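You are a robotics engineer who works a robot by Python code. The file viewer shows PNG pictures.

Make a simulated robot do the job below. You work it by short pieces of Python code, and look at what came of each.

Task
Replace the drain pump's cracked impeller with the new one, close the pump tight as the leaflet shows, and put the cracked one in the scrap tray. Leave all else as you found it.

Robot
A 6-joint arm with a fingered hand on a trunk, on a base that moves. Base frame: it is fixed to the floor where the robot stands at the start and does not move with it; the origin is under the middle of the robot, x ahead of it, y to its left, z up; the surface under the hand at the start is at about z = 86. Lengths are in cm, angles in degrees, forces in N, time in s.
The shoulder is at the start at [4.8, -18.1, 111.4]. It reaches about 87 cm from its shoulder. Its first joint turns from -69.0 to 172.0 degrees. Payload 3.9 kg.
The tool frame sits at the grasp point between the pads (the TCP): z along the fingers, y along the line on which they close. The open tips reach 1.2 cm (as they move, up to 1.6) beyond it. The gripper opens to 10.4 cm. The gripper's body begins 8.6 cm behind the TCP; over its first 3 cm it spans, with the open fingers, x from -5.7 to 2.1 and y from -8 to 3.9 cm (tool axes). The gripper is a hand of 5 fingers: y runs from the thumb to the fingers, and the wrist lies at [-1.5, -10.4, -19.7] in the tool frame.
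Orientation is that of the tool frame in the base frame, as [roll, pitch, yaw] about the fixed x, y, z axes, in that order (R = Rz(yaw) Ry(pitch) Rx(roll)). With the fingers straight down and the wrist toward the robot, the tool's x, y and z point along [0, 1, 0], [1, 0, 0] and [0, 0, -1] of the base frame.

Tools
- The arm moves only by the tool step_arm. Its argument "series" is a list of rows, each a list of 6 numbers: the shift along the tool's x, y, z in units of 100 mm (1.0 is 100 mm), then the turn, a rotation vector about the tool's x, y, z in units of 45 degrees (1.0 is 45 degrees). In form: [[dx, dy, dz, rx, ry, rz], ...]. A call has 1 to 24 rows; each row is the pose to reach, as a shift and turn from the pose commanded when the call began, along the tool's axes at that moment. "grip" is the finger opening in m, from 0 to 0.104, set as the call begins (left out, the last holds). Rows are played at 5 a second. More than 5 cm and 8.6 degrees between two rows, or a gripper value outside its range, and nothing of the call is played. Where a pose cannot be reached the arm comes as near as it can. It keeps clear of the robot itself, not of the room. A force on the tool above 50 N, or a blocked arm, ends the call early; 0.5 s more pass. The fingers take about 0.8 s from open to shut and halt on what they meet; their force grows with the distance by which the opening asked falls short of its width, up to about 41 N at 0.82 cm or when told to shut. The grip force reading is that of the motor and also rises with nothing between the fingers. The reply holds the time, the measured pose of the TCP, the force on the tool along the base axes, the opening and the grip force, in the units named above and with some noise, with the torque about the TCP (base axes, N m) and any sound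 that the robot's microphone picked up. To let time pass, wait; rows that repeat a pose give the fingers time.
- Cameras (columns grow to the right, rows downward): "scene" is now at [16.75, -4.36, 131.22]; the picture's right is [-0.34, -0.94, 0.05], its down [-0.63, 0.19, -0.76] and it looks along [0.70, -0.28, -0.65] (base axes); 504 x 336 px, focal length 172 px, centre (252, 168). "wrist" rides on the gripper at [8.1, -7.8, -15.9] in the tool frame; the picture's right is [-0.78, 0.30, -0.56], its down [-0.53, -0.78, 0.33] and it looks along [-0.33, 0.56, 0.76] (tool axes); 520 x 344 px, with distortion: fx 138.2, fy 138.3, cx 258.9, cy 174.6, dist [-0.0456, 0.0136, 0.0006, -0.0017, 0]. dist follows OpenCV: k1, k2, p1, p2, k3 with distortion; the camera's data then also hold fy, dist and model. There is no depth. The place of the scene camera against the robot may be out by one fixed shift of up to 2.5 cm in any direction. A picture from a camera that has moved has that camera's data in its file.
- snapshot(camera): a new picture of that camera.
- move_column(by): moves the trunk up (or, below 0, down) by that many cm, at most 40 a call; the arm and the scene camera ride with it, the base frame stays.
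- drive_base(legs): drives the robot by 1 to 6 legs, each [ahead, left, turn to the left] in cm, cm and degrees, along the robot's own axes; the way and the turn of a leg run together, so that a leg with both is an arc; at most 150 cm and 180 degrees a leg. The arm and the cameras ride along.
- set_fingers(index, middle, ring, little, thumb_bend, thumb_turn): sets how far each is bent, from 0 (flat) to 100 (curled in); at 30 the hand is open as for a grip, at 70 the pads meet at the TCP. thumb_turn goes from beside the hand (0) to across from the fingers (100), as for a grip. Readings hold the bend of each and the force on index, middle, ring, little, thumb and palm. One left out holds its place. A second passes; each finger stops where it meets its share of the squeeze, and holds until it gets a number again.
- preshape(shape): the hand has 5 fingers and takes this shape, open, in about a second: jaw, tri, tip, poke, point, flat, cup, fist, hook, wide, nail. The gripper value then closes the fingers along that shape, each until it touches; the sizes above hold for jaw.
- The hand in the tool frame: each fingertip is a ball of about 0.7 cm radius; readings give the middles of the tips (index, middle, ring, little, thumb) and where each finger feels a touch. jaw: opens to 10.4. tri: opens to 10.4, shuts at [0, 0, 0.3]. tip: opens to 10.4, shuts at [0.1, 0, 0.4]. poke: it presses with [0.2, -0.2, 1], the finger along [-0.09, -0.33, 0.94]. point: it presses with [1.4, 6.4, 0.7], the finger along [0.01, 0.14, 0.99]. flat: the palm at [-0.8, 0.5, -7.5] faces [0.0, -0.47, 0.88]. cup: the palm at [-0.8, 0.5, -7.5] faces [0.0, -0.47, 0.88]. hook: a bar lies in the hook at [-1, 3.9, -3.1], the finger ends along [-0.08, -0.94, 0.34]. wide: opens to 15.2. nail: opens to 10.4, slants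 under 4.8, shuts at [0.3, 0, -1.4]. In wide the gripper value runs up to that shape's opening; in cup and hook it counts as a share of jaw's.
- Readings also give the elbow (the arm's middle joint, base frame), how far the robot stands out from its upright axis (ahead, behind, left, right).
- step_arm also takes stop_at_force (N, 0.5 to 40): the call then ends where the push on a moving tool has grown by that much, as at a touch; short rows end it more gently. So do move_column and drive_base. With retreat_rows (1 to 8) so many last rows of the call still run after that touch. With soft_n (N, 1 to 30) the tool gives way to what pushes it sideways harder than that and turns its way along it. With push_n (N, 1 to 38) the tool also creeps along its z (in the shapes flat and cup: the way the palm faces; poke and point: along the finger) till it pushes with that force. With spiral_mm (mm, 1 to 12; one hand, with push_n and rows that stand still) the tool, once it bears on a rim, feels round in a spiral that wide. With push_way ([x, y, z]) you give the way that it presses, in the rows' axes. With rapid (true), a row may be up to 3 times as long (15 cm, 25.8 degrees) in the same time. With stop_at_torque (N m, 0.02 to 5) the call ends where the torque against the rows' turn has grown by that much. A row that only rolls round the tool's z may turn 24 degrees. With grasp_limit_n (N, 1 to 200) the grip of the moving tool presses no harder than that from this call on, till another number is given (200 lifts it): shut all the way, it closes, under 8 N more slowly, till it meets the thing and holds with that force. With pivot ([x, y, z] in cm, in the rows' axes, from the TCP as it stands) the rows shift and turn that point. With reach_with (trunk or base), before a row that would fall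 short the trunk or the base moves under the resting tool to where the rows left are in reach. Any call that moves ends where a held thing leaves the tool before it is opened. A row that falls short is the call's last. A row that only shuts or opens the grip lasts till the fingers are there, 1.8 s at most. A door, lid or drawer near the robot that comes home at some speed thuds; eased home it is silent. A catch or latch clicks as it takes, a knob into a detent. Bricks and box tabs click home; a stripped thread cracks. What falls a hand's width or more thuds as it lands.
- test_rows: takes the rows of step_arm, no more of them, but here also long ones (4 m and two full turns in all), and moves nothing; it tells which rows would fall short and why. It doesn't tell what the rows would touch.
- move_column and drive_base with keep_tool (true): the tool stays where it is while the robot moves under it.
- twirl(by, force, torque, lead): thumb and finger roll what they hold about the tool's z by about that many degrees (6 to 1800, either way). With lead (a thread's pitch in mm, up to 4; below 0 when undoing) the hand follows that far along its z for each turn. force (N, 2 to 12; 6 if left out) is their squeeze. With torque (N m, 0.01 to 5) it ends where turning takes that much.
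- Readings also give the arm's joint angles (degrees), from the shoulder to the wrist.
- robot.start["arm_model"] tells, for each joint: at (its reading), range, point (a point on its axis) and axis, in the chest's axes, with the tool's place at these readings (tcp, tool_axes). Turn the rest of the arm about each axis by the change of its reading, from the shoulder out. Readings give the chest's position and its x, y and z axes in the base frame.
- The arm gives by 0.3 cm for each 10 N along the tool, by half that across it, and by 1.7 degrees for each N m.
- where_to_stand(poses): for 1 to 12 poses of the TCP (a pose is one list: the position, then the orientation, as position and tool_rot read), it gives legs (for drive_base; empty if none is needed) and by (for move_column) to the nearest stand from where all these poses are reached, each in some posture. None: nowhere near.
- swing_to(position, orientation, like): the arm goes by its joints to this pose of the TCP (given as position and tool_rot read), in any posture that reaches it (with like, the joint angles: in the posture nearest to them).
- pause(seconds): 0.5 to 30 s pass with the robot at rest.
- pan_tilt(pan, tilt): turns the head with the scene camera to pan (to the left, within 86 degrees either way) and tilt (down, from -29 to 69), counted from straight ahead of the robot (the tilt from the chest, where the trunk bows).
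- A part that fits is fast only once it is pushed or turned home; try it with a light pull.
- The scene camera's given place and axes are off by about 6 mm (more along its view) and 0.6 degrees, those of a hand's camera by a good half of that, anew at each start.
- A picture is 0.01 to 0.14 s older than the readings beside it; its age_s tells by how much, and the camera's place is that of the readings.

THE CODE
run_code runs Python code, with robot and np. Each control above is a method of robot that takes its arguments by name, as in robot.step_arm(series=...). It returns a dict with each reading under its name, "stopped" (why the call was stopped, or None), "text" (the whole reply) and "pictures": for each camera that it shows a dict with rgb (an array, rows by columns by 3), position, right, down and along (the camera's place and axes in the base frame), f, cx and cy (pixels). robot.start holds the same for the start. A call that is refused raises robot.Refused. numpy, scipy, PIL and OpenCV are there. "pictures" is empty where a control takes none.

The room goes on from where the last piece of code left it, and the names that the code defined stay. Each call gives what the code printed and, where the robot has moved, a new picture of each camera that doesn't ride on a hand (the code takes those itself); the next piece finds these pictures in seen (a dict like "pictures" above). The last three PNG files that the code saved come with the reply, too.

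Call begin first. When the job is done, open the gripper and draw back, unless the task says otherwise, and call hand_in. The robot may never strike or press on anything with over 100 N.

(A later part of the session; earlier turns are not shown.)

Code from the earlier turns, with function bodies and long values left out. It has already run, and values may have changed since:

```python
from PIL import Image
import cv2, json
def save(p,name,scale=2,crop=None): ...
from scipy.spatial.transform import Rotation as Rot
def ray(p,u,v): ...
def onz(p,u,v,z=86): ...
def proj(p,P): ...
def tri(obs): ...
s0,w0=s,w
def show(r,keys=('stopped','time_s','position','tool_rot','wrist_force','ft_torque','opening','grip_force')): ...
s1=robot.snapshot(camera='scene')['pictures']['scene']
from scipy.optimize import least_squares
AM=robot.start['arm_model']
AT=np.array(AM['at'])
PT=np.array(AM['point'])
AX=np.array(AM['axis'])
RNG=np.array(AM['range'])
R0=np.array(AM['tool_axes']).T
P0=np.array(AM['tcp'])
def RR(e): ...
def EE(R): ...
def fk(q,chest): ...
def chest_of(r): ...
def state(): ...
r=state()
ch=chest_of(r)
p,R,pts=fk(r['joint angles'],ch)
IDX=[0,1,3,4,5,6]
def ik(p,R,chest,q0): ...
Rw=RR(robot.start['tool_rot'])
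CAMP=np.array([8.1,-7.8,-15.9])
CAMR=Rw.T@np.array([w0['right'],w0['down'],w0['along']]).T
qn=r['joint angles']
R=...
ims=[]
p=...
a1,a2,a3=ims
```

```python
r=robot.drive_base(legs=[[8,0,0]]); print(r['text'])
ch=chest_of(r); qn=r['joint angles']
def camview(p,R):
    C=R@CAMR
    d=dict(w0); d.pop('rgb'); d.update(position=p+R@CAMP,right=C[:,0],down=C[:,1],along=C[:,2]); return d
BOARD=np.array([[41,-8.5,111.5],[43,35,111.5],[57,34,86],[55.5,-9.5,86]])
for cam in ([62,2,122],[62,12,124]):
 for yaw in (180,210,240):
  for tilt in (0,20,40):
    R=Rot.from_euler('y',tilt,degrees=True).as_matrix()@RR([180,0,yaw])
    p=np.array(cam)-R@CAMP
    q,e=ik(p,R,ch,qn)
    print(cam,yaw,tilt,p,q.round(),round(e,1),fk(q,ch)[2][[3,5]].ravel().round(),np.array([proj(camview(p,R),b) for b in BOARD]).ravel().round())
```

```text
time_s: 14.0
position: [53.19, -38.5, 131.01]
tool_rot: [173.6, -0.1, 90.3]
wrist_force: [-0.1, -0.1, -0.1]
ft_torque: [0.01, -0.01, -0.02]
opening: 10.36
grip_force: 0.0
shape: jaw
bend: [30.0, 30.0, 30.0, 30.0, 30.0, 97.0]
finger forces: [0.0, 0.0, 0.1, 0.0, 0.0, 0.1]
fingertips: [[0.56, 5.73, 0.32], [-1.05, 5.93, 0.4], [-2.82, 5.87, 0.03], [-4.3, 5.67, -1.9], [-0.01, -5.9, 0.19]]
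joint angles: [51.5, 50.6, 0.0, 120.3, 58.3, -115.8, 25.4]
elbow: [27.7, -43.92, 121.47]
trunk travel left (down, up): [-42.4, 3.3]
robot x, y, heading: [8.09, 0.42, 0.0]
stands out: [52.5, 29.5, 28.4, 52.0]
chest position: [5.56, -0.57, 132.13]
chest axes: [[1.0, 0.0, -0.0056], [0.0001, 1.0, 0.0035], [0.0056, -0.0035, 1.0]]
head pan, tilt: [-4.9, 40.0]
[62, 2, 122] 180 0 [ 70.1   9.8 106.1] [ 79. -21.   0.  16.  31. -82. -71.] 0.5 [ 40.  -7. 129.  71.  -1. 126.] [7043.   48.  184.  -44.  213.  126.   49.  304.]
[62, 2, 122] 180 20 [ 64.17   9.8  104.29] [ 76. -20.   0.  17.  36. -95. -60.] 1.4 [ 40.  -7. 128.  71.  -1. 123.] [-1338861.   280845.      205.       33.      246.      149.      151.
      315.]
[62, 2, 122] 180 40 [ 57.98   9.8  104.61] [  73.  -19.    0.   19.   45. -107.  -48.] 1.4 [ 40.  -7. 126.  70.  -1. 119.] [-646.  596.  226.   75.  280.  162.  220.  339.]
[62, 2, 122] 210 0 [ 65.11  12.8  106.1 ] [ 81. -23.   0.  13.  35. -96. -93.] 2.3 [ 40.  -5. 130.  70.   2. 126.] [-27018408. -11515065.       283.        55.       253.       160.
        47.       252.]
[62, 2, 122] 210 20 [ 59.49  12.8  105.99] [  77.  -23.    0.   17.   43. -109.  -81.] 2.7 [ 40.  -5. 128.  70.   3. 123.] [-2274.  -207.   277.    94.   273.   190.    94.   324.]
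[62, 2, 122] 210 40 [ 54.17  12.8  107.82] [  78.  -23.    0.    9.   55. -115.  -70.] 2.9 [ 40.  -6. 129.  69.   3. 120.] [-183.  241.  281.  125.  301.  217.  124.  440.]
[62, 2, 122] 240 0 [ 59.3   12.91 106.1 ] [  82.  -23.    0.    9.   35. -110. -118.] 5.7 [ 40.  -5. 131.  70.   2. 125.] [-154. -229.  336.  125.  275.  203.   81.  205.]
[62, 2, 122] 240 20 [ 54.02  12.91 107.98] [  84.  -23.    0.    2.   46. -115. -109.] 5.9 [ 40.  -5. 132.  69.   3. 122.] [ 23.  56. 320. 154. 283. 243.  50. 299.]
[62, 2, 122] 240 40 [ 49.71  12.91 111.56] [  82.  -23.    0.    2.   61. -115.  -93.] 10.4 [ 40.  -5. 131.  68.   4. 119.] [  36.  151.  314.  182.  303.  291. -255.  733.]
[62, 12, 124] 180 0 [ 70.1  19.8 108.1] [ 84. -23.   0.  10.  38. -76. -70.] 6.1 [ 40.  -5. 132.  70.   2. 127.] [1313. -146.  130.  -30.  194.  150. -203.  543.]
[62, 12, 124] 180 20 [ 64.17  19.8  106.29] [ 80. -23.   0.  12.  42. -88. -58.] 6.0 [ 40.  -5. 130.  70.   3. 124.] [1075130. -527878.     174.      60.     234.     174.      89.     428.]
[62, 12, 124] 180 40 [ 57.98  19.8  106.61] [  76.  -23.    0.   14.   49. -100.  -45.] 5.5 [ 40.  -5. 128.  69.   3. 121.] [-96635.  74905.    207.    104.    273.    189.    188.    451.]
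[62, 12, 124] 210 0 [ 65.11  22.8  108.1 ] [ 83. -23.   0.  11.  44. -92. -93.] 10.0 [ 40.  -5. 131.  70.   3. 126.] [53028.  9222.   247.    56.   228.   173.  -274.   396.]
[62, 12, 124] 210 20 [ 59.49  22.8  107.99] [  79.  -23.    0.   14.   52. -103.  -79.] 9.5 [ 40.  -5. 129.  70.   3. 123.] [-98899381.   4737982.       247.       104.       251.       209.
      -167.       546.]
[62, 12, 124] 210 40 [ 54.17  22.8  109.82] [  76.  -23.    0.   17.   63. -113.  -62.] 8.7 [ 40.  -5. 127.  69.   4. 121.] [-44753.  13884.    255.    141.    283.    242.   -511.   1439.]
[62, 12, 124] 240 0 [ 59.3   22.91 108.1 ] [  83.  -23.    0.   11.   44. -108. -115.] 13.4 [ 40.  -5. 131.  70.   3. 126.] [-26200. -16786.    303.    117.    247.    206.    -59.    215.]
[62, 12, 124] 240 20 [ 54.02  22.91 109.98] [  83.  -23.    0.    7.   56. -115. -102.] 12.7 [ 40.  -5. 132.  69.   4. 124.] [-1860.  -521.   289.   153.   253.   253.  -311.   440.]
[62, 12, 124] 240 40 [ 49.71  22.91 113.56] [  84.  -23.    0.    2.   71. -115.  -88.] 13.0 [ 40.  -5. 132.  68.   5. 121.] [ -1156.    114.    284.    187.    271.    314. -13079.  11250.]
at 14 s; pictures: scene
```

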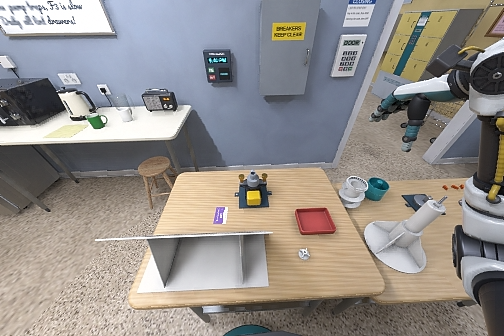

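```python
def chest_at(x,y,th,z=132.13):
    Rz=Rot.from_euler('z',th,degrees=True).as_matrix()
    return np.array([x,y,0])+Rz@np.array([-2.6,-0.7,z]),Rz
for th in (45,65):
  c2=chest_at(8,0.4,th)
  for cam in ([66,2,118],[66,13,120],[64,22,118]):
    for yaw,tilt in ((210,10),(210,30),(240,10),(240,30),(270,10)):
        R=Rot.from_euler('y',tilt,degrees=True).as_matrix()@RR([180,0,yaw])
        p=np.array(cam)-R@CAMP
        q,e=ik(p,R,c2,qn)
        print(th,cam,yaw,tilt,p.round(),q.round(),round(e,1),fk(q,c2)[2][[3,5]].ravel().round(),np.array([proj(camview(p,R),b) for b in BOARD]).ravel().round().astype(int))
```

```text
45 [66, 2, 118] 210 10 [ 66.  13. 102.] [  41.   31.    0.   75.   73. -112.  -60.] 0.0 [ 49.  -9. 113.  76.   5. 120.] [-18199312  -8787606       277        45       260       160        39
       265]
45 [66, 2, 118] 210 30 [ 61.  13. 103.] [  38.   32.    0.   73.   90. -115.  -47.] 0.3 [ 48. -10. 112.  76.   4. 116.] [-1784  -232   270    88   280   189    86   343]
45 [66, 2, 118] 240 10 [ 61.  13. 103.] [  30.   34.    0.   92.   89. -115.  -71.] 5.3 [ 47. -14. 110.  71.   4. 120.] [-104 -216  333  117  282  207   70  213]
45 [66, 2, 118] 240 30 [ 56.  13. 106.] [  29.   36.    0.   90.  110. -115.  -56.] 5.2 [ 47. -14. 110.  71.   5. 118.] [ 44  54 315 147 291 246  25 320]
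45 [66, 2, 118] 270 10 [ 56.  10. 104.] [  18.   47.    0.  112.  107. -115.  -85.] 9.8 [ 46. -22. 112.  65.   1. 122.] [204  23 372 194 286 267 114 182]
45 [66, 13, 120] 210 10 [ 66.  24. 104.] [  56.   16.    0.   56.   56. -109.  -64.] 0.0 [ 48.   2. 117.  76.  16. 122.] [40071  8233   237    45   233   177  -629   593]
45 [66, 13, 120] 210 30 [ 61.  24. 105.] [  55.   17.    0.   53.   72. -114.  -51.] 0.0 [ 48.   1. 117.  76.  16. 118.] [-111597076    1942543        237         98        257        212
       -544        918]
45 [66, 13, 120] 240 10 [ 61.  24. 105.] [  83.    9.    0.    2.   43. -109. -107.] 1.9 [ 49.   8. 131.  76.  21. 122.] [-26608 -18236    298    107    250    211   -184    244]
45 [66, 13, 120] 240 30 [ 56.  24. 108.] [  42.   19.    0.   78.   94. -115.  -56.] 6.9 [ 46.  -3. 111.  71.  15. 119.] [-1577  -490   282   145   257   259 -1037   789]
45 [66, 13, 120] 270 10 [ 56.  21. 106.] [  27.   31.    0.  105.   97. -115.  -80.] 14.5 [ 45. -13. 108.  65.   8. 122.] [100 -59 337 172 250 254  35 152]
45 [64, 22, 118] 210 10 [ 64.  33. 102.] [ 74.   6.   0.  19.  45. -92. -76.] 0.2 [ 47.   9. 126.  74.  24. 120.] [    976     223     195      19     212     195 -152747   82098]
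45 [64, 22, 118] 210 30 [ 59.  33. 103.] [  70.    7.    0.   21.   59. -101.  -65.] 0.8 [ 47.   8. 124.  74.  24. 117.] [   9141    -751     203      92     240     235 -278744  257302]
45 [64, 22, 118] 240 10 [ 59.  33. 103.] [  74.    2.    0.   19.   45. -107.  -96.] 0.7 [ 46.  11. 126.  71.  28. 121.] [1105165  622892     274      85     222     220   -9394    1497]
45 [64, 22, 118] 240 30 [ 54.  33. 106.] [  73.    3.    0.   18.   63. -115.  -86.] 1.3 [ 46.  10. 126.  71.  28. 118.] [-192243061  -63582181        257        131        228        277
    -492044     191770]
45 [64, 22, 118] 270 10 [ 54.  30. 104.] [  82.   -3.    0.    2.   37. -115. -125.] 0.1 [ 44.  13. 131.  67.  32. 121.] [ -857 -1241   320   145   220   250  -233    83]
65 [66, 2, 118] 210 10 [ 66.  13. 102.] [-10.  86.   0.  88. 129. -67. -67.] 0.0 [ 56. -18. 130.  76.   5. 120.] [-18199312  -8787606       277        45       260       160        39
       265]
65 [66, 2, 118] 210 30 [ 61.  13. 103.] [ -4.  77.   0.  84. 135. -81. -59.] 0.0 [ 56. -18. 125.  76.   5. 116.] [-1784  -232   270    88   280   189    86   343]
65 [66, 2, 118] 240 10 [ 61.  13. 103.] [  3.  75.   0.  93. 121. -90. -78.] 0.0 [ 56. -17. 124.  74.   9. 121.] [-104 -216  333  117  282  207   70  213]
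65 [66, 2, 118] 240 30 [ 56.  13. 106.] [  5.  71.   0.  88. 136. -99. -73.] 0.0 [ 55. -16. 122.  74.   9. 118.] [ 44  54 315 147 291 246  25 320]
65 [66, 2, 118] 270 10 [ 56.  10. 104.] [   2.   74.    0.  103.  122. -103.  -95.] 0.0 [ 56. -17. 124.  69.  12. 121.] [204  23 372 194 286 267 114 182]
65 [66, 13, 120] 210 10 [ 66.  24. 104.] [ 28.  52.   0.  81.  90. -95. -49.] 0.0 [ 54.  -6. 116.  76.  16. 122.] [40071  8233   237    45   233   177  -629   593]
65 [66, 13, 120] 210 30 [ 61.  24. 105.] [ 27.  52.   0.  78. 106. -98. -41.] 0.0 [ 54.  -7. 116.  76.  16. 118.] [-111597076    1942543        237         98        257        212
       -544        918]
65 [66, 13, 120] 240 10 [ 61.  24. 105.] [  33.   46.    0.   83.   94. -113.  -66.] 0.0 [ 53.  -3. 115.  74.  20. 123.] [-26608 -18236    298    107    250    211   -184    244]
65 [66, 13, 120] 240 30 [ 56.  24. 108.] [  32.   47.    0.   78.  114. -113.  -57.] 0.0 [ 53.  -3. 115.  74.  20. 120.] [-1577  -490   282   145   257   259 -1037   789]
65 [66, 13, 120] 270 10 [ 56.  21. 106.] [  22.   53.    0.  100.  109. -115.  -80.] 3.5 [ 53.  -8. 115.  68.  19. 123.] [100 -59 337 172 250 254  35 152]
65 [64, 22, 118] 210 10 [ 64.  33. 102.] [ 41.  35.   0.  70.  70. -99. -52.] 0.0 [ 51.   4. 114.  74.  25. 120.] [    976     223     195      19     212     195 -152747   82098]
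65 [64, 22, 118] 210 30 [ 59.  33. 103.] [  40.   36.    0.   67.   88. -101.  -42.] 0.0 [ 51.   3. 114.  74.  25. 116.] [   9141    -751     203      92     240     235 -278744  257302]
65 [64, 22, 118] 240 10 [ 59.  33. 103.] [  45.   29.    0.   69.   74. -115.  -71.] 0.3 [ 49.   7. 114.  72.  29. 120.] [1105165  622892     274      85     222     220   -9394    1497]
65 [64, 22, 118] 240 30 [ 54.  33. 106.] [  44.   31.    0.   66.   95. -115.  -60.] 0.3 [ 50.   6. 114.  72.  29. 118.] [-192243061  -63582181        257        131        228        277
    -492044     191770]
65 [64, 22, 118] 270 10 [ 54.  30. 104.] [  28.   37.    0.   95.   94. -115.  -79.] 6.7 [ 50.  -1. 111.  66.  25. 120.] [ -857 -1241   320   145   220   250  -233    83]
at 14 s; pictures: none, as the robot has not moved
```

```python
import time
L={}
def upd(r):
    if 'position' in r and 'joint angles' in r: L['r']=r
    return r
def cur():
    r=L['r']; return np.array(r['position'],float),RR(r['tool_rot'])
def rows_to(p,R,step=2.5,astep=6,start=None):
    p0,Rc=start if start is not None else cur()
    d=Rc.T@(np.array(p,float)-p0); rv=Rot.from_matrix(Rc.T@R).as_rotvec(degrees=True)
    n=int(max(1,np.ceil(np.linalg.norm(d)/step),np.ceil(np.linalg.norm(rv)/astep)))
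    return [list(np.r_[d*k/n/10,rv*k/n/45]) for k in range(1,n+1)]
def goto(p,R=None,step=2.5,astep=6,quiet=False,**kw):
    if R is None: R=cur()[1]
    for it in range(10):
        rows=rows_to(p,R,step,astep); last=len(rows)<=24
        r=upd(robot.step_arm(series=[[float(x) for x in w_] for w_ in rows[:24]],**kw))
        if r['stopped'] or last: break
    if not quiet: brief(r)
    return r
KNOWN=('time_s','position','tool_rot','wrist_force','ft_torque','opening','grip_force','shape','bend','finger forces','fingertips','joint angles','elbow','trunk travel left (down, up)','robot x, y, heading','stands out','chest position','chest axes','head pan, tilt')
def brief(r):
    extra=[l for l in r['text'].split('\n') if not l.startswith(KNOWN)]
    print('t',r['time_s'],'P',r['position'],r['tool_rot'],'F',r['wrist_force'],'T',r['ft_torque'],'op',r['opening'],'gf',r['grip_force'],'ff',r['finger forces'],'| stop:',r['stopped'],'|',' / '.join(extra))
def segd(a,b,c,d):
    A=a+np.linspace(0,1,25)[:,None]*(b-a);B=c+np.linspace(0,1,45)[:,None]*(d-c)
    return np.linalg.norm(A[:,None]-B[None],axis=2).min()
def check(p,R,chest=None,q=None,start=None,n=8):
    p0,Rc=start if start is not None else cur()
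    chest=chest or chest_of(L['r']); q=q if q is not None else L['r']['joint angles']
    rv=Rot.from_matrix(Rc.T@R).as_rotvec()
    for k in range(1,n+1):
        pk=p0+(np.array(p)-p0)*k/n;Rk=Rc@Rot.from_rotvec(rv*k/n).as_matrix()
        q,e=ik(pk,Rk,chest,q);pts=fk(q,chest)[2]
        cl=min(segd(pts[1],pts[3],BOARD[0],BOARD[1]),segd(pts[3],pts[5],BOARD[0],BOARD[1]),segd(pts[5],pk,BOARD[0],BOARD[1]))
        print(pk.round(1),q.round(),'err %.1f'%e,'elbow',pts[3].round(),'wrist',pts[5].round(),'clear %.0f'%cl)
    return q
def wshot(name=None,scale=3,crop=None):
    p=robot.snapshot(camera='wrist')['pictures']['wrist']
    if name: save(p,name,scale,crop)
    return p
def sshot(name=None,scale=3,crop=None):
    p=robot.snapshot(camera='scene')['pictures']['scene']
    if name: save(p,name,scale,crop)
    return p
def Ry(a): return Rot.from_euler('y',a,degrees=True).as_matrix()
def Rx(a): return Rot.from_euler('x',a,degrees=True).as_matrix()
def Rz(a): return Rot.from_euler('z',a,degrees=True).as_matrix()
r=upd(robot.drive_base(legs=[[-1,12,0],[0,0,70]])); print(r['text'])
robot.pan_tilt(pan=-65,tilt=45)
R=Ry(25)@RR([180,0,235]); pv=np.array([68,12,122])-R@CAMP
check(np.r_[pv[:2]+[4,0],126],R)
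```

```text
time_s: 18.5
position: [58.5, 41.37, 131.14]
tool_rot: [173.6, 0.0, 160.4]
wrist_force: [-0.3, 0.6, -0.4]
ft_torque: [-0.01, 0.01, 0.02]
opening: 10.36
grip_force: 0.1
shape: jaw
bend: [30.0, 30.0, 30.0, 30.0, 30.0, 97.0]
finger forces: [0.0, 0.0, 0.0, 0.0, 0.1, 0.0]
fingertips: [[0.56, 5.73, 0.32], [-1.05, 5.93, 0.4], [-2.82, 5.87, 0.03], [-4.3, 5.67, -1.9], [-0.01, -5.9, 0.19]]
joint angles: [51.3, 50.8, 0.0, 120.4, 58.5, -115.5, 25.6]
elbow: [54.72, 15.4, 121.3]
trunk travel left (down, up): [-42.4, 3.3]
robot x, y, heading: [6.9, 12.02, 70.3]
stands out: [52.3, 32.3, 28.4, 52.1]
chest position: [6.55, 9.05, 132.12]
chest axes: [[0.3373, 0.9414, -0.0042], [-0.9414, 0.3373, 0.0036], [0.0048, 0.0028, 1.0]]
head pan, tilt: [-4.9, 40.0]
[ 59.2  39.1 130.5] [ 37.  78.   0. 119.  84. -86.  23.] err 0.0 elbow [ 57.   2. 128.] wrist [ 59.  26. 149.] clear 19
[ 59.8  36.8 129.9] [ 28.  94.   0. 112. 105. -70.   7.] err 1.3 elbow [ 56.  -3. 136.] wrist [ 63.  25. 149.] clear 22
[ 60.5  34.5 129.2] [ 26.  97.   0. 103. 119. -71. -10.] err 2.1 elbow [ 56.  -3. 137.] wrist [ 67.  24. 148.] clear 23
[ 61.1  32.2 128.6] [ 23.  98.   0.  95. 132. -77. -27.] err 2.3 elbow [ 56.  -4. 138.] wrist [ 71.  23. 147.] clear 23
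[ 61.8  30.  127.9] [ 21.  98.   0.  87. 141. -84. -40.] err 2.0 elbow [ 56.  -3. 138.] wrist [ 74.  21. 145.] clear 23
[ 62.4  27.7 127.3] [ 18.  98.   0.  81. 147. -92. -51.] err 1.2 elbow [ 56.  -3. 138.] wrist [ 77.  20. 143.] clear 23
[ 63.1  25.4 126.6] [  15.   98.    0.   75.  152. -101.  -61.] err 0.2 elbow [ 56.  -3. 137.] wrist [ 79.  19. 141.] clear 23
[ 63.7  23.1 126. ] [   0.  106.    0.   68.  164. -107.  -78.] err 0.6 elbow [ 55.  -1. 141.] wrist [ 80.  18. 140.] clear 25
at 20 s; pictures: scene
```

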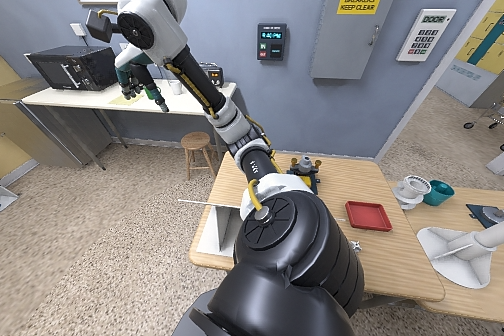

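```python
R1=RR([180,0,175]);p1=np.array([66,38,115])
q=check(p1,R1,n=4)
R2=Ry(20)@RR([180,0,230]); p2=np.array([70,13,122])-R2@CAMP; print(p2)
q=check(p2,R2,q=q,start=(p1,R1),n=6)
print(np.array([proj(camview(p2,R2),b) for b in BOARD]).round())
```

```text
[ 60.4  40.5 127.1] [ 38.  65.   0. 119.  68. -97.  24.] err 0.0 elbow [ 56.   7. 123.] wrist [ 58.  29. 146.] clear 15
[ 62.2  39.7 123.1] [ 19.  85.   0. 117.  80. -71.  21.] err 0.0 elbow [ 57.  -1. 131.] wrist [ 61.  28. 142.] clear 20
[ 64.1  38.8 119. ] [ 11.  89.   0. 113.  85. -64.  13.] err 0.6 elbow [ 57.  -2. 132.] wrist [ 64.  28. 139.] clear 21
[ 66.  38. 115.] [  5.  90.   0. 108.  89. -58.   4.] err 0.6 elbow [ 57.  -2. 132.] wrist [ 67.  28. 135.] clear 21
[ 63.84  24.22 107.32]
[ 65.6  35.7 113.7] [  1.  94.   0. 101. 108. -55. -16.] err 1.8 elbow [ 57.  -2. 135.] wrist [ 70.  27. 133.] clear 22
[ 65.3  33.4 112.4] [ -4.  98.   0.  93. 127. -57. -38.] err 2.2 elbow [ 57.  -1. 136.] wrist [ 73.  25. 131.] clear 22
[ 64.9  31.1 111.2] [ -8.  99.   0.  86. 140. -63. -56.] err 2.1 elbow [ 57.  -1. 137.] wrist [ 75.  23. 129.] clear 22
[ 64.6  28.8 109.9] [-12.  99.   0.  81. 149. -70. -71.] err 1.5 elbow [ 57.  -1. 137.] wrist [ 77.  21. 127.] clear 22
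[ 64.2  26.5 108.6] [-16.  99.   0.  77. 154. -78. -82.] err 0.6 elbow [ 57.  -0. 136.] wrist [ 78.  20. 125.] clear 22
[ 63.8  24.2 107.3] [ -6.  88.   0.  75. 143. -91. -83.] err 0.0 elbow [ 57.  -2. 131.] wrist [ 79.  19. 123.] clear 20
[[-7505. -2896.]
 [  261.   107.]
 [  243.   211.]
 [ -203.   336.]]
at 20 s; pictures: none, as the robot has not moved
```

```python
r=upd(robot.drive_base(legs=[[0,0,-10]])); brief(r); print(r['robot x, y, heading'])
R1=RR([180,0,175]);p1=np.array([66,36,117])
q=check(p1,R1,n=3)
R2=Ry(20)@RR([180,0,235]); p2=np.array([70,11,123])-R2@CAMP; print(p2)
q=check(p2,R2,q=q,start=(p1,R1),n=6)
print(np.array([proj(camview(p2,R2),b) for b in BOARD]).round())
```

```text
t 21.5 P [62.7, 32.16, 131.14] [173.6, -0.1, 150.4] F [0.4, 1.0, 0.1] T [0.0, 0.03, 0.0] op 10.36 gf 0.0 ff [0.0, 0.1, 0.1, 0.0, 0.0, 0.0] | stop: None | 
[6.87, 12.45, 60.4]
[ 63.8  33.4 126.4] [  44.   53.    0.  116.   62. -106.   17.] err 0.0 elbow [ 54.   4. 120.] wrist [ 61.  22. 145.] clear 12
[ 64.9  34.7 121.7] [  40.   51.    0.  111.   63. -101.    6.] err 0.0 elbow [ 53.   4. 118.] wrist [ 64.  24. 141.] clear 11
[ 66.  36. 117.] [  38.   47.    0.  104.   63. -100.   -7.] err 0.0 elbow [ 52.   6. 116.] wrist [ 67.  25. 137.] clear 9
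[ 62.92  22.11 108.66]
[ 65.5  33.7 115.6] [ 33.  56.   0. 102.  79. -93. -15.] err 0.0 elbow [ 53.   1. 118.] wrist [ 69.  23. 135.] clear 11
[ 65.   31.4 114.2] [ 29.  62.   0.  99.  93. -89. -26.] err 0.0 elbow [ 54.  -2. 120.] wrist [ 71.  21. 133.] clear 13
[ 64.5  29.1 112.8] [ 27.  65.   0.  94. 104. -91. -38.] err 0.0 elbow [ 54.  -3. 121.] wrist [ 73.  19. 131.] clear 13
[ 63.9  26.7 111.4] [ 26.  65.   0.  88. 110. -98. -49.] err 0.0 elbow [ 54.  -3. 121.] wrist [ 75.  18. 129.] clear 13
[ 63.4  24.4 110. ] [  27.   63.    0.   82.  114. -106.  -59.] err 0.0 elbow [ 54.  -3. 120.] wrist [ 77.  18. 126.] clear 13
[ 62.9  22.1 108.7] [  28.   61.    0.   77.  116. -115.  -67.] err 0.2 elbow [ 54.  -2. 120.] wrist [ 78.  17. 124.] clear 12
[[-732. -283.]
 [ 274.  121.]
 [ 249.  217.]
 [ -70.  281.]]
at 21 s; pictures: scene
```

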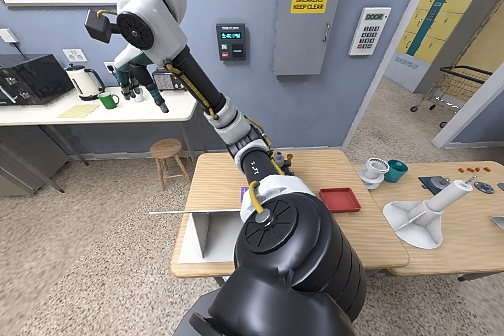

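```python
R2=Ry(20)@RR([180,0,230]); p2=np.array([70,11,124])-R2@CAMP
R1=Ry(5)@RR([180,0,180]);p1=np.array([65,28,121])
q=check(p1,R1,n=3); q=check(p2,R2,q=q,start=(p1,R1),n=3)
goto(p1,R1); r=goto(p2,R2); print(r['joint angles'],r['elbow'],r['chest position'])
wl=wshot('w.png')
```

```text
[ 63.5  30.8 127.8] [ 40.  67.   0. 118.  76. -96.  20.] err 0.0 elbow [ 55.  -2. 124.] wrist [ 61.  19. 147.] clear 16
[ 64.2  29.4 124.4] [ 29.  79.   0. 113.  90. -82.   8.] err 0.0 elbow [ 54.  -7. 128.] wrist [ 65.  18. 144.] clear 18
[ 65.  28. 121.] [ 25.  80.   0. 107.  99. -80.  -7.] err 0.0 elbow [ 54.  -8. 128.] wrist [ 68.  18. 141.] clear 18
[ 64.6  26.1 117.1] [ 18.  82.   0.  98. 115. -80. -32.] err 0.0 elbow [ 54.  -9. 129.] wrist [ 72.  16. 136.] clear 19
[ 64.2  24.1 113.2] [ 23.  72.   0.  88. 117. -96. -49.] err 0.0 elbow [ 54.  -6. 124.] wrist [ 76.  16. 130.] clear 15
[ 63.8  22.2 109.3] [  30.   62.    0.   76.  114. -114.  -64.] err 0.0 elbow [ 54.  -2. 120.] wrist [ 79.  17. 125.] clear 12
t 23.8 P [64.8, 27.92, 121.08] [179.8, -5.0, 179.8] F [-0.2, -0.5, 0.0] T [0.0, 0.04, 0.05] op 10.36 gf 0.0 ff [0.0, 0.0, 0.1, 0.1, 0.0, 0.1] | stop: None | joints allow a turn about the tool's z of: [0.0, -30.0]
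t 26.9 P [64.01, 22.02, 109.44] [164.5, -13.0, -128.0] F [-0.2, 0.8, -0.3] T [0.0, 0.02, 0.03] op 10.36 gf 0.1 ff [0.0, 0.1, 0.1, 0.1, 0.1, 0.0] | stop: None | joints allow a turn about the tool's z of: [30.0, 0.0]
[29.1, 62.4, 0.0, 76.9, 115.4, -114.0, -63.1] [53.74, -2.03, 120.11] [6.37, 9.25, 132.06]
at 27 s; pictures: scene, w.png
```

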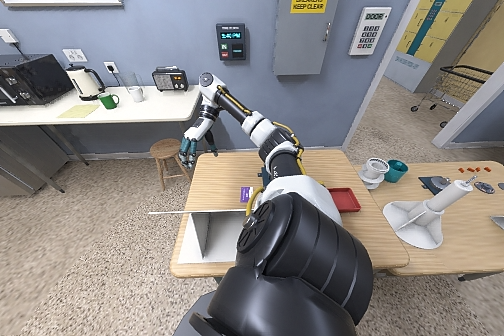

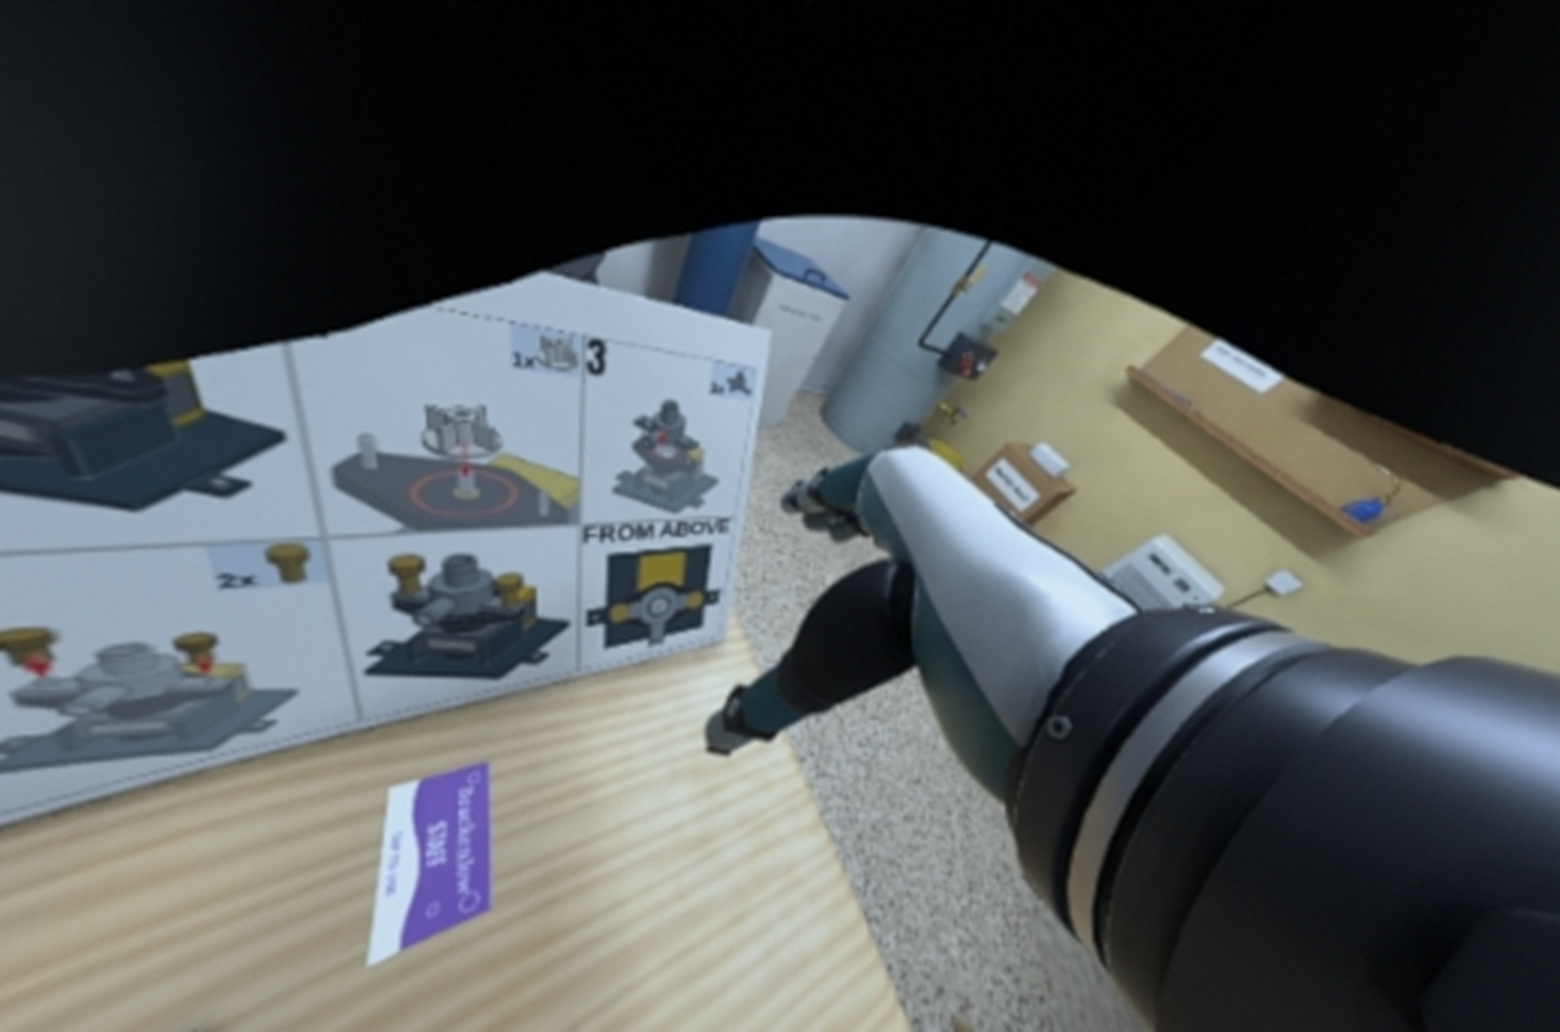

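```python
def bp(u,v): # u: 0 at y=-9 ; v 0 top
    return (BOARD[0]*(1-u)+BOARD[1]*u)*(1-v)+(BOARD[3]*(1-u)+BOARD[2]*u)*v
G=np.array([bp(u,v) for u in np.linspace(0,1,7) for v in np.linspace(0,1,5)])
ch=chest_of(L['r']);qn=L['r']['joint angles']
res=[]
for cx in (64,70):
 for cy in (-12,-5,2,9):
  for cz in (114,120):
   for yaw in (210,235,260):
    for tilt in (0,20,40):
        R=Ry(tilt)@RR([180,0,yaw]);cam=np.array([cx,cy,cz]);p=cam-R@CAMP
        q,e=ik(p,R,ch,qn)
        if e>0.3: continue
        pts=fk(q,ch)[2];cv=camview(p,R);vis=0
        for g in G:
            if (g-cam)@cv['along']<0.3*np.linalg.norm(g-cam): continue
            u,v=proj(cv,g)
            if not(0<u<520 and 0<v<344) or (u>235 and v>150): continue
            if min(segd(cam,g,pts[3],pts[5])-5,segd(cam,g,pts[1],pts[3])-6)>0: vis+=1
        res.append((vis,cx,cy,cz,yaw,tilt,p.round(),q.round(),pts[3].round()))
res.sort(key=lambda a:-a[0]); print(len(res))
for x in res[:15]: print(x)
```

```text
56
(30, 70, -12, 114, 210, 20, array([67., -1., 98.]), array([ -35.,   91.,    0.,   53.,  155.,  -92., -106.]), array([ 54., -10., 131.]))
(27, 70, 2, 120, 235, 0, array([ 68.,  13., 104.]), array([ -17.,   98.,    0.,   82.,  138.,  -79., -102.]), array([ 54.,  -9., 135.]))
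(24, 70, -5, 114, 235, 20, array([ 63.,   6., 100.]), array([ -20.,   87.,    0.,   72.,  142.,  -97., -107.]), array([ 53., -11., 130.]))
(24, 70, 2, 114, 235, 0, array([68., 13., 98.]), array([ -3.,  78.,   0.,  81., 115., -88., -96.]), array([ 53., -10., 125.]))
(23, 64, 9, 120, 235, 0, array([ 62.,  20., 104.]), array([ -2.,  84.,   0.,  99., 120., -80., -79.]), array([ 54., -10., 128.]))
(22, 64, 9, 120, 210, 20, array([ 61.,  20., 104.]), array([ -7.,  86.,   0.,  90., 136., -75., -65.]), array([ 54., -10., 129.]))
(21, 64, 2, 114, 235, 20, array([ 57.,  13., 100.]), array([ -32.,   99.,    0.,   88.,  156.,  -77., -106.]), array([ 55.,  -8., 135.]))
(21, 70, 2, 114, 260, 0, array([64., 11., 98.]), array([ -10.,   82.,    0.,   91.,  116.,  -93., -111.]), array([ 53., -11., 127.]))
(19, 64, 9, 114, 210, 20, array([61., 20., 98.]), array([ -2.,  72.,   0.,  86., 122., -80., -63.]), array([ 52., -10., 122.]))
(19, 64, 9, 114, 235, 0, array([62., 20., 98.]), array([ -0.,  72.,   0.,  97., 108., -84., -80.]), array([ 52.,  -9., 122.]))
(19, 70, 2, 114, 210, 0, array([73., 13., 98.]), array([ -6.,  81.,   0.,  74., 120., -75., -84.]), array([ 53., -10., 126.]))
(19, 70, 2, 120, 260, 20, array([ 59.,  11., 107.]), array([  -7.,   88.,    0.,   87.,  141., -107., -106.]), array([ 54., -10., 131.]))
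(17, 64, 9, 114, 210, 0, array([67., 20., 98.]), array([-10.,  82.,   0.,  92., 116., -63., -69.]), array([ 53., -11., 127.]))
(17, 64, 9, 120, 210, 40, array([ 56.,  20., 106.]), array([ -5.,  79.,   0.,  87., 145., -86., -56.]), array([ 53., -10., 126.]))
(17, 70, 2, 114, 260, 20, array([ 59.,  11., 101.]), array([  -2.,   75.,    0.,   85.,  128., -111., -105.]), array([ 53., -10., 123.]))
at 27 s; pictures: none, as the robot has not moved
```

```python
R3=Ry(8)@RR([180,0,235]); p3=np.array([69,1,119])-R3@CAMP
check(p3,R3,n=3)
r=goto(p3,R3)
wl2=wshot('w.png')
def projN(p,P):
    q=P-p['position']; x=q@p['right'];y=q@p['down'];z=q@p['along'];z=np.where(z<1e-3,1e-3,z);x=x/z;y=y/z
    if 'dist' in p:
        k1,k2,p1,p2,k3=p['dist']; r2=x*x+y*y; f=1+k1*r2+k2*r2*r2
        x,y=x*f+2*p1*x*y+p2*(r2+2*x*x), y*f+p1*(r2+2*y*y)+2*p2*x*y
    return (p['cx']+p['f']*x).astype(np.float32),(p['cy']+p.get('fy',p['f'])*y).astype(np.float32)
def rect_board(p,name):
    U,V=np.meshgrid(np.linspace(-.08,1.08,1500),np.linspace(-.1,1.1,1050))
    P=bp(U[...,None],V[...,None]);mx,my=projN(p,P)
    Image.fromarray(cv2.remap(p['rgb'],mx,my,cv2.INTER_CUBIC)).save(name)
rect_board(wl2,'b2.png');rect_board(wl,'b1.png')
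```

```text
[ 64.4  18.7 107.5] [  19.   69.    0.   79.  119. -108.  -72.] err 0.0 elbow [ 54.  -6. 122.] wrist [ 79.  14. 124.] clear 14
[ 64.7  15.4 105.5] [  5.  79.   0.  82. 126. -99. -83.] err 0.0 elbow [ 54.  -9. 126.] wrist [ 78.  10. 123.] clear 17
[ 65.1  12.1 103.5] [ -22.   98.    0.   80.  145.  -82. -104.] err 0.3 elbow [ 54.  -9. 135.] wrist [ 77.   8. 122.] clear 22
t 28.6 P [65.16, 13.02, 103.74] [172.8, -4.9, -125.0] F [0.5, 0.9, -0.4] T [0.01, -0.01, 0.03] op 10.36 gf 0.0 ff [0.0, 0.0, 0.0, 0.1, 0.0, 0.1] | stop: None | out of reach, approached as far as the arm can: row 5 (row 5: the arm can't take that pose from this posture; short by 0.7 cm and 1.0 degrees) / joints allow a turn about the tool's z of: [0.0, -10.0]
at 29 s; pictures: scene, w.png, b2.png, b1.png
```

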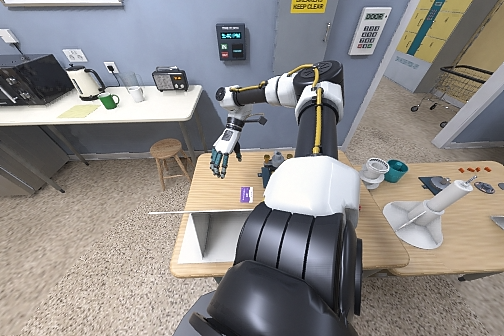

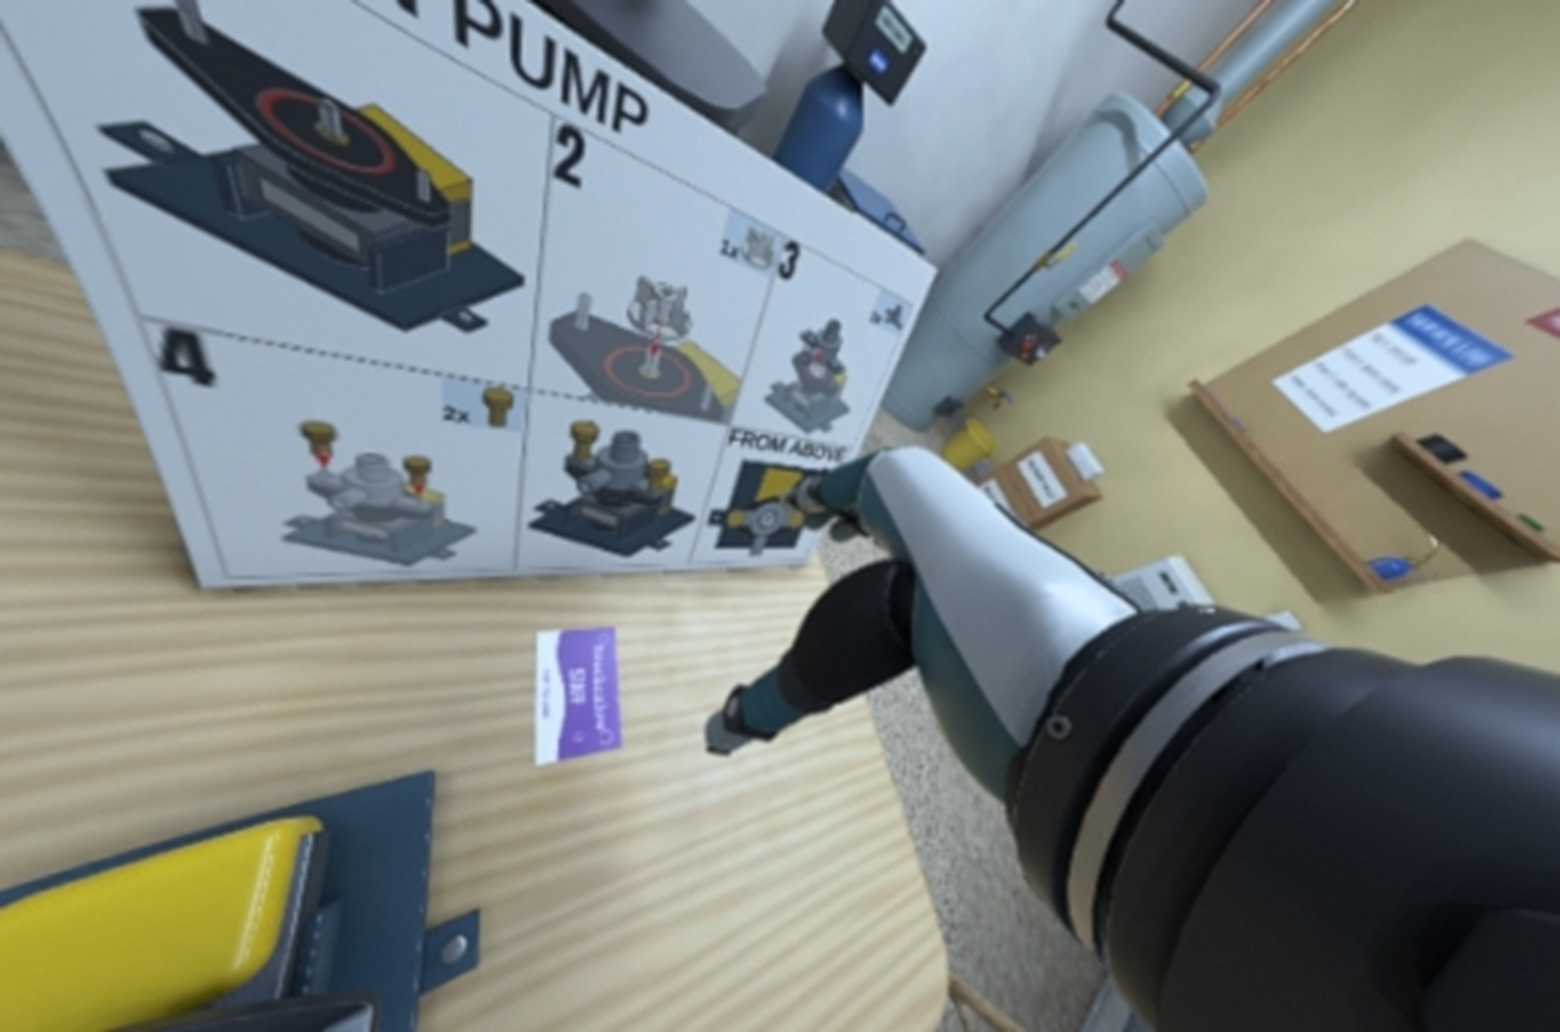

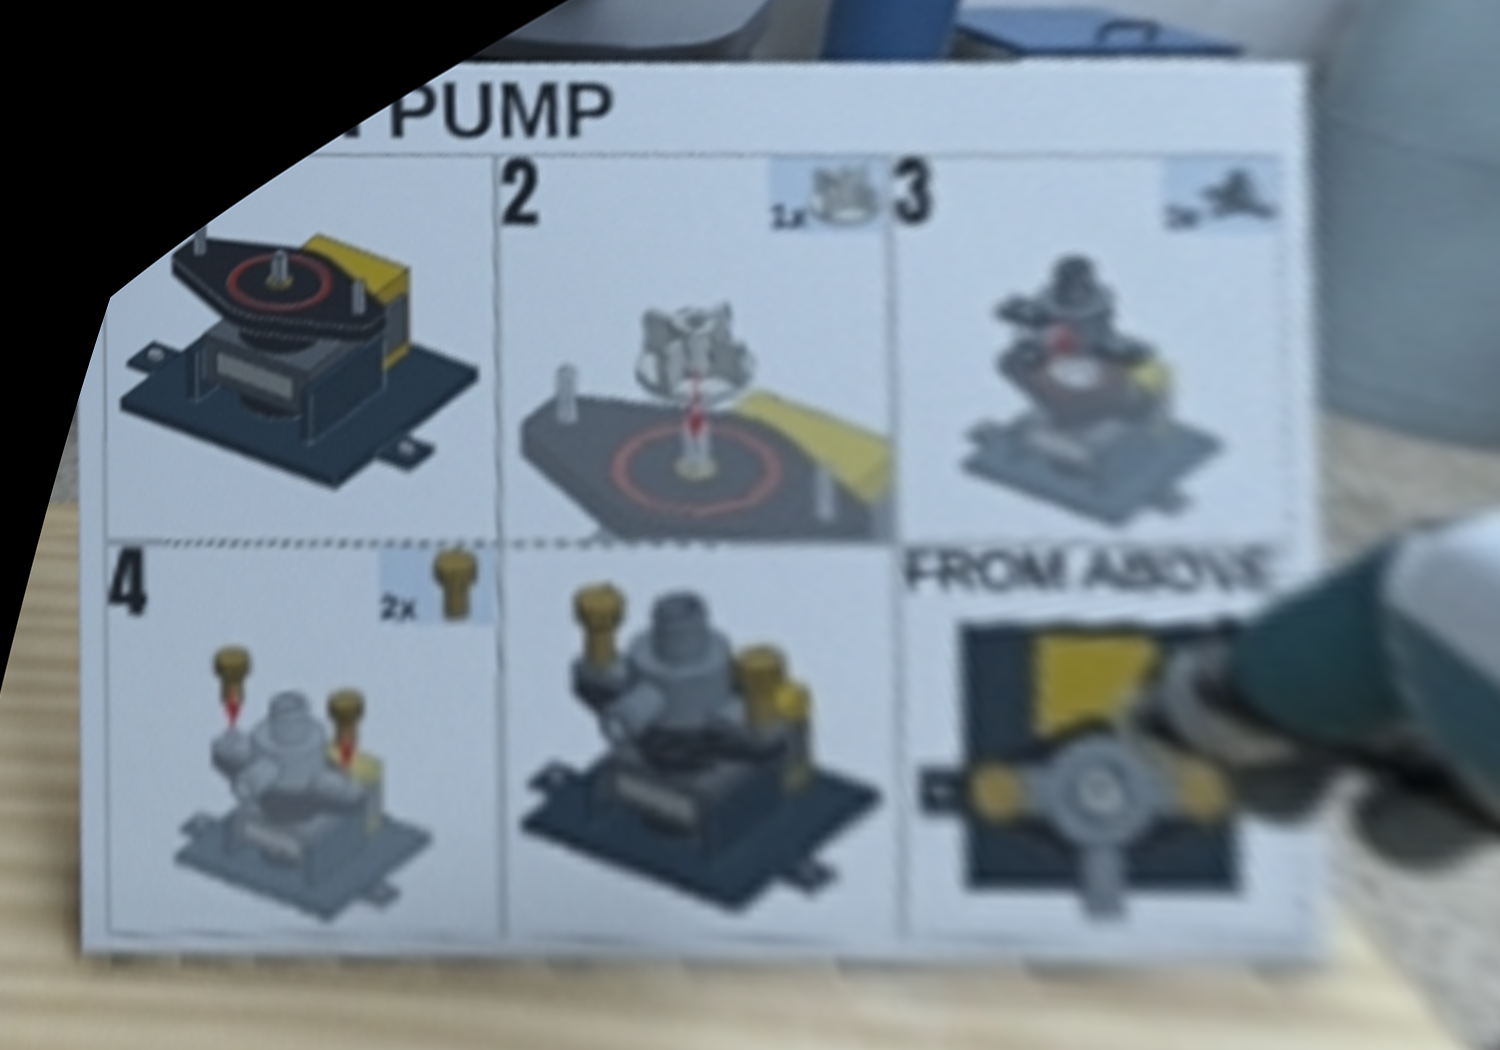

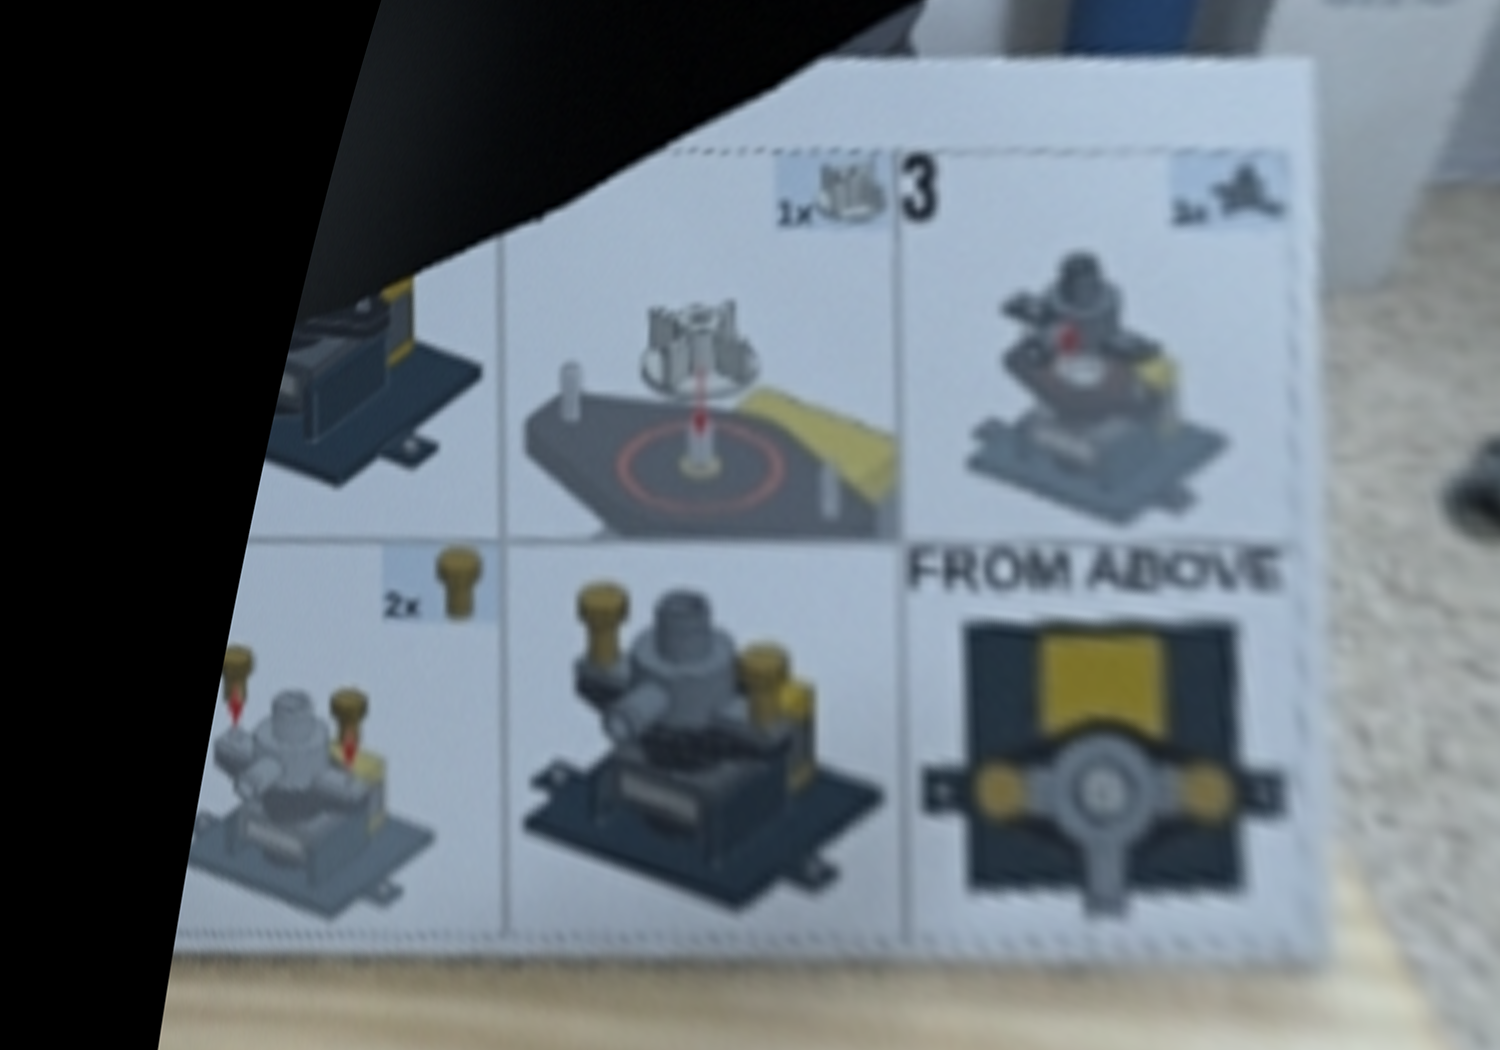

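```python
goto(p2,R2); goto(p1,R1); goto([63,28,128],RR([178,0,165]))
tg={'nutL':[75,-1.5,99],'nutR':[75,-12,99],'up':[75,-7,110],'cover':[78,-30,89],'nutpark':[68,-21,89],'imp':[45.5,-23.5,87],'tray':[59,-32,90]}
for (bx,by,th) in [(8,0,0),(8,0,15),(8,-6,15),(8,-6,30),(8,-12,30)]:
  for cz in (132,125):
    c2=chest_at(bx,by,th,cz); out=[]
    for k,p in tg.items():
        ok=[]
        for yaw in range(30,200,15):
            q,e=ik(np.array(p),RR([180,0,yaw]),c2,[52,40,0,80,50,-100,0]); pts=fk(q,c2)[2]
            cl=min(segd(pts[1],pts[3],BOARD[0],BOARD[1]),segd(pts[3],pts[5],BOARD[0],BOARD[1]))
            if e<0.05 and cl>9: ok.append(yaw)
        out.append(f"{k}:{(min(ok),max(ok)) if ok else None}")
    print(bx,by,th,cz,' '.join(out))
```

```text
t 30.3 P [63.62, 22.01, 109.44] [164.5, -12.7, -128.0] F [-0.3, -0.7, 0.8] T [0.02, -0.06, -0.02] op 10.36 gf 0.2 ff [0.0, 0.0, 0.0, 0.0, 0.0, 0.0] | stop: None | joints allow a turn about the tool's z of: [30.0, 0.0]
t 33.2 P [65.08, 27.92, 120.96] [-180.0, -4.9, 179.7] F [-1.1, 0.3, 0.2] T [-0.01, 0.0, 0.02] op 10.36 gf 0.0 ff [0.0, 0.0, 0.0, 0.0, 0.1, 0.1] | stop: None | joints allow a turn about the tool's z of: [0.0, -30.0]
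t 34.4 P [62.82, 28.0, 128.05] [178.0, -0.2, 165.3] F [-0.8, -0.7, 0.2] T [-0.01, -0.04, 0.02] op 10.36 gf 0.0 ff [0.0, 0.1, 0.0, 0.0, 0.0, 0.0] | stop: None | joints allow a turn about the tool's z of: [0.0, -40.0]
8 0 0 132 nutL:(150, 150) nutR:(135, 150) up:(135, 150) cover:(75, 75) nutpark:(75, 165) imp:(45, 195) tray:(30, 195)
8 0 0 125 nutL:None nutR:(150, 150) up:(150, 150) cover:(45, 105) nutpark:(45, 180) imp:(45, 180) tray:(30, 180)
8 0 15 132 nutL:(180, 180) nutR:(120, 180) up:(150, 180) cover:(30, 120) nutpark:(45, 195) imp:(45, 195) tray:(30, 195)
8 0 15 125 nutL:None nutR:(105, 180) up:(165, 180) cover:(30, 135) nutpark:(30, 195) imp:(45, 195) tray:(30, 195)
8 -6 15 132 nutL:(165, 165) nutR:(120, 180) up:(150, 180) cover:(30, 135) nutpark:(45, 195) imp:(45, 195) tray:(30, 195)
8 -6 15 125 nutL:(180, 180) nutR:(105, 180) up:(150, 180) cover:(30, 150) nutpark:(30, 195) imp:(45, 195) tray:(30, 195)
8 -6 30 132 nutL:(150, 195) nutR:(75, 195) up:(120, 195) cover:(30, 150) nutpark:(30, 195) imp:(45, 195) tray:(30, 195)
8 -6 30 125 nutL:(120, 195) nutR:(60, 195) up:(120, 180) cover:(30, 165) nutpark:(30, 195) imp:(45, 90) tray:(30, 30)
8 -12 30 132 nutL:(135, 195) nutR:(75, 195) up:(120, 195) cover:(30, 165) nutpark:(30, 195) imp:(45, 195) tray:(30, 195)
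8 -12 30 125 nutL:(135, 195) nutR:(60, 195) up:(120, 180) cover:(30, 165) nutpark:(30, 195) imp:(45, 90) tray:(45, 195)
at 34 s; pictures: scene
```

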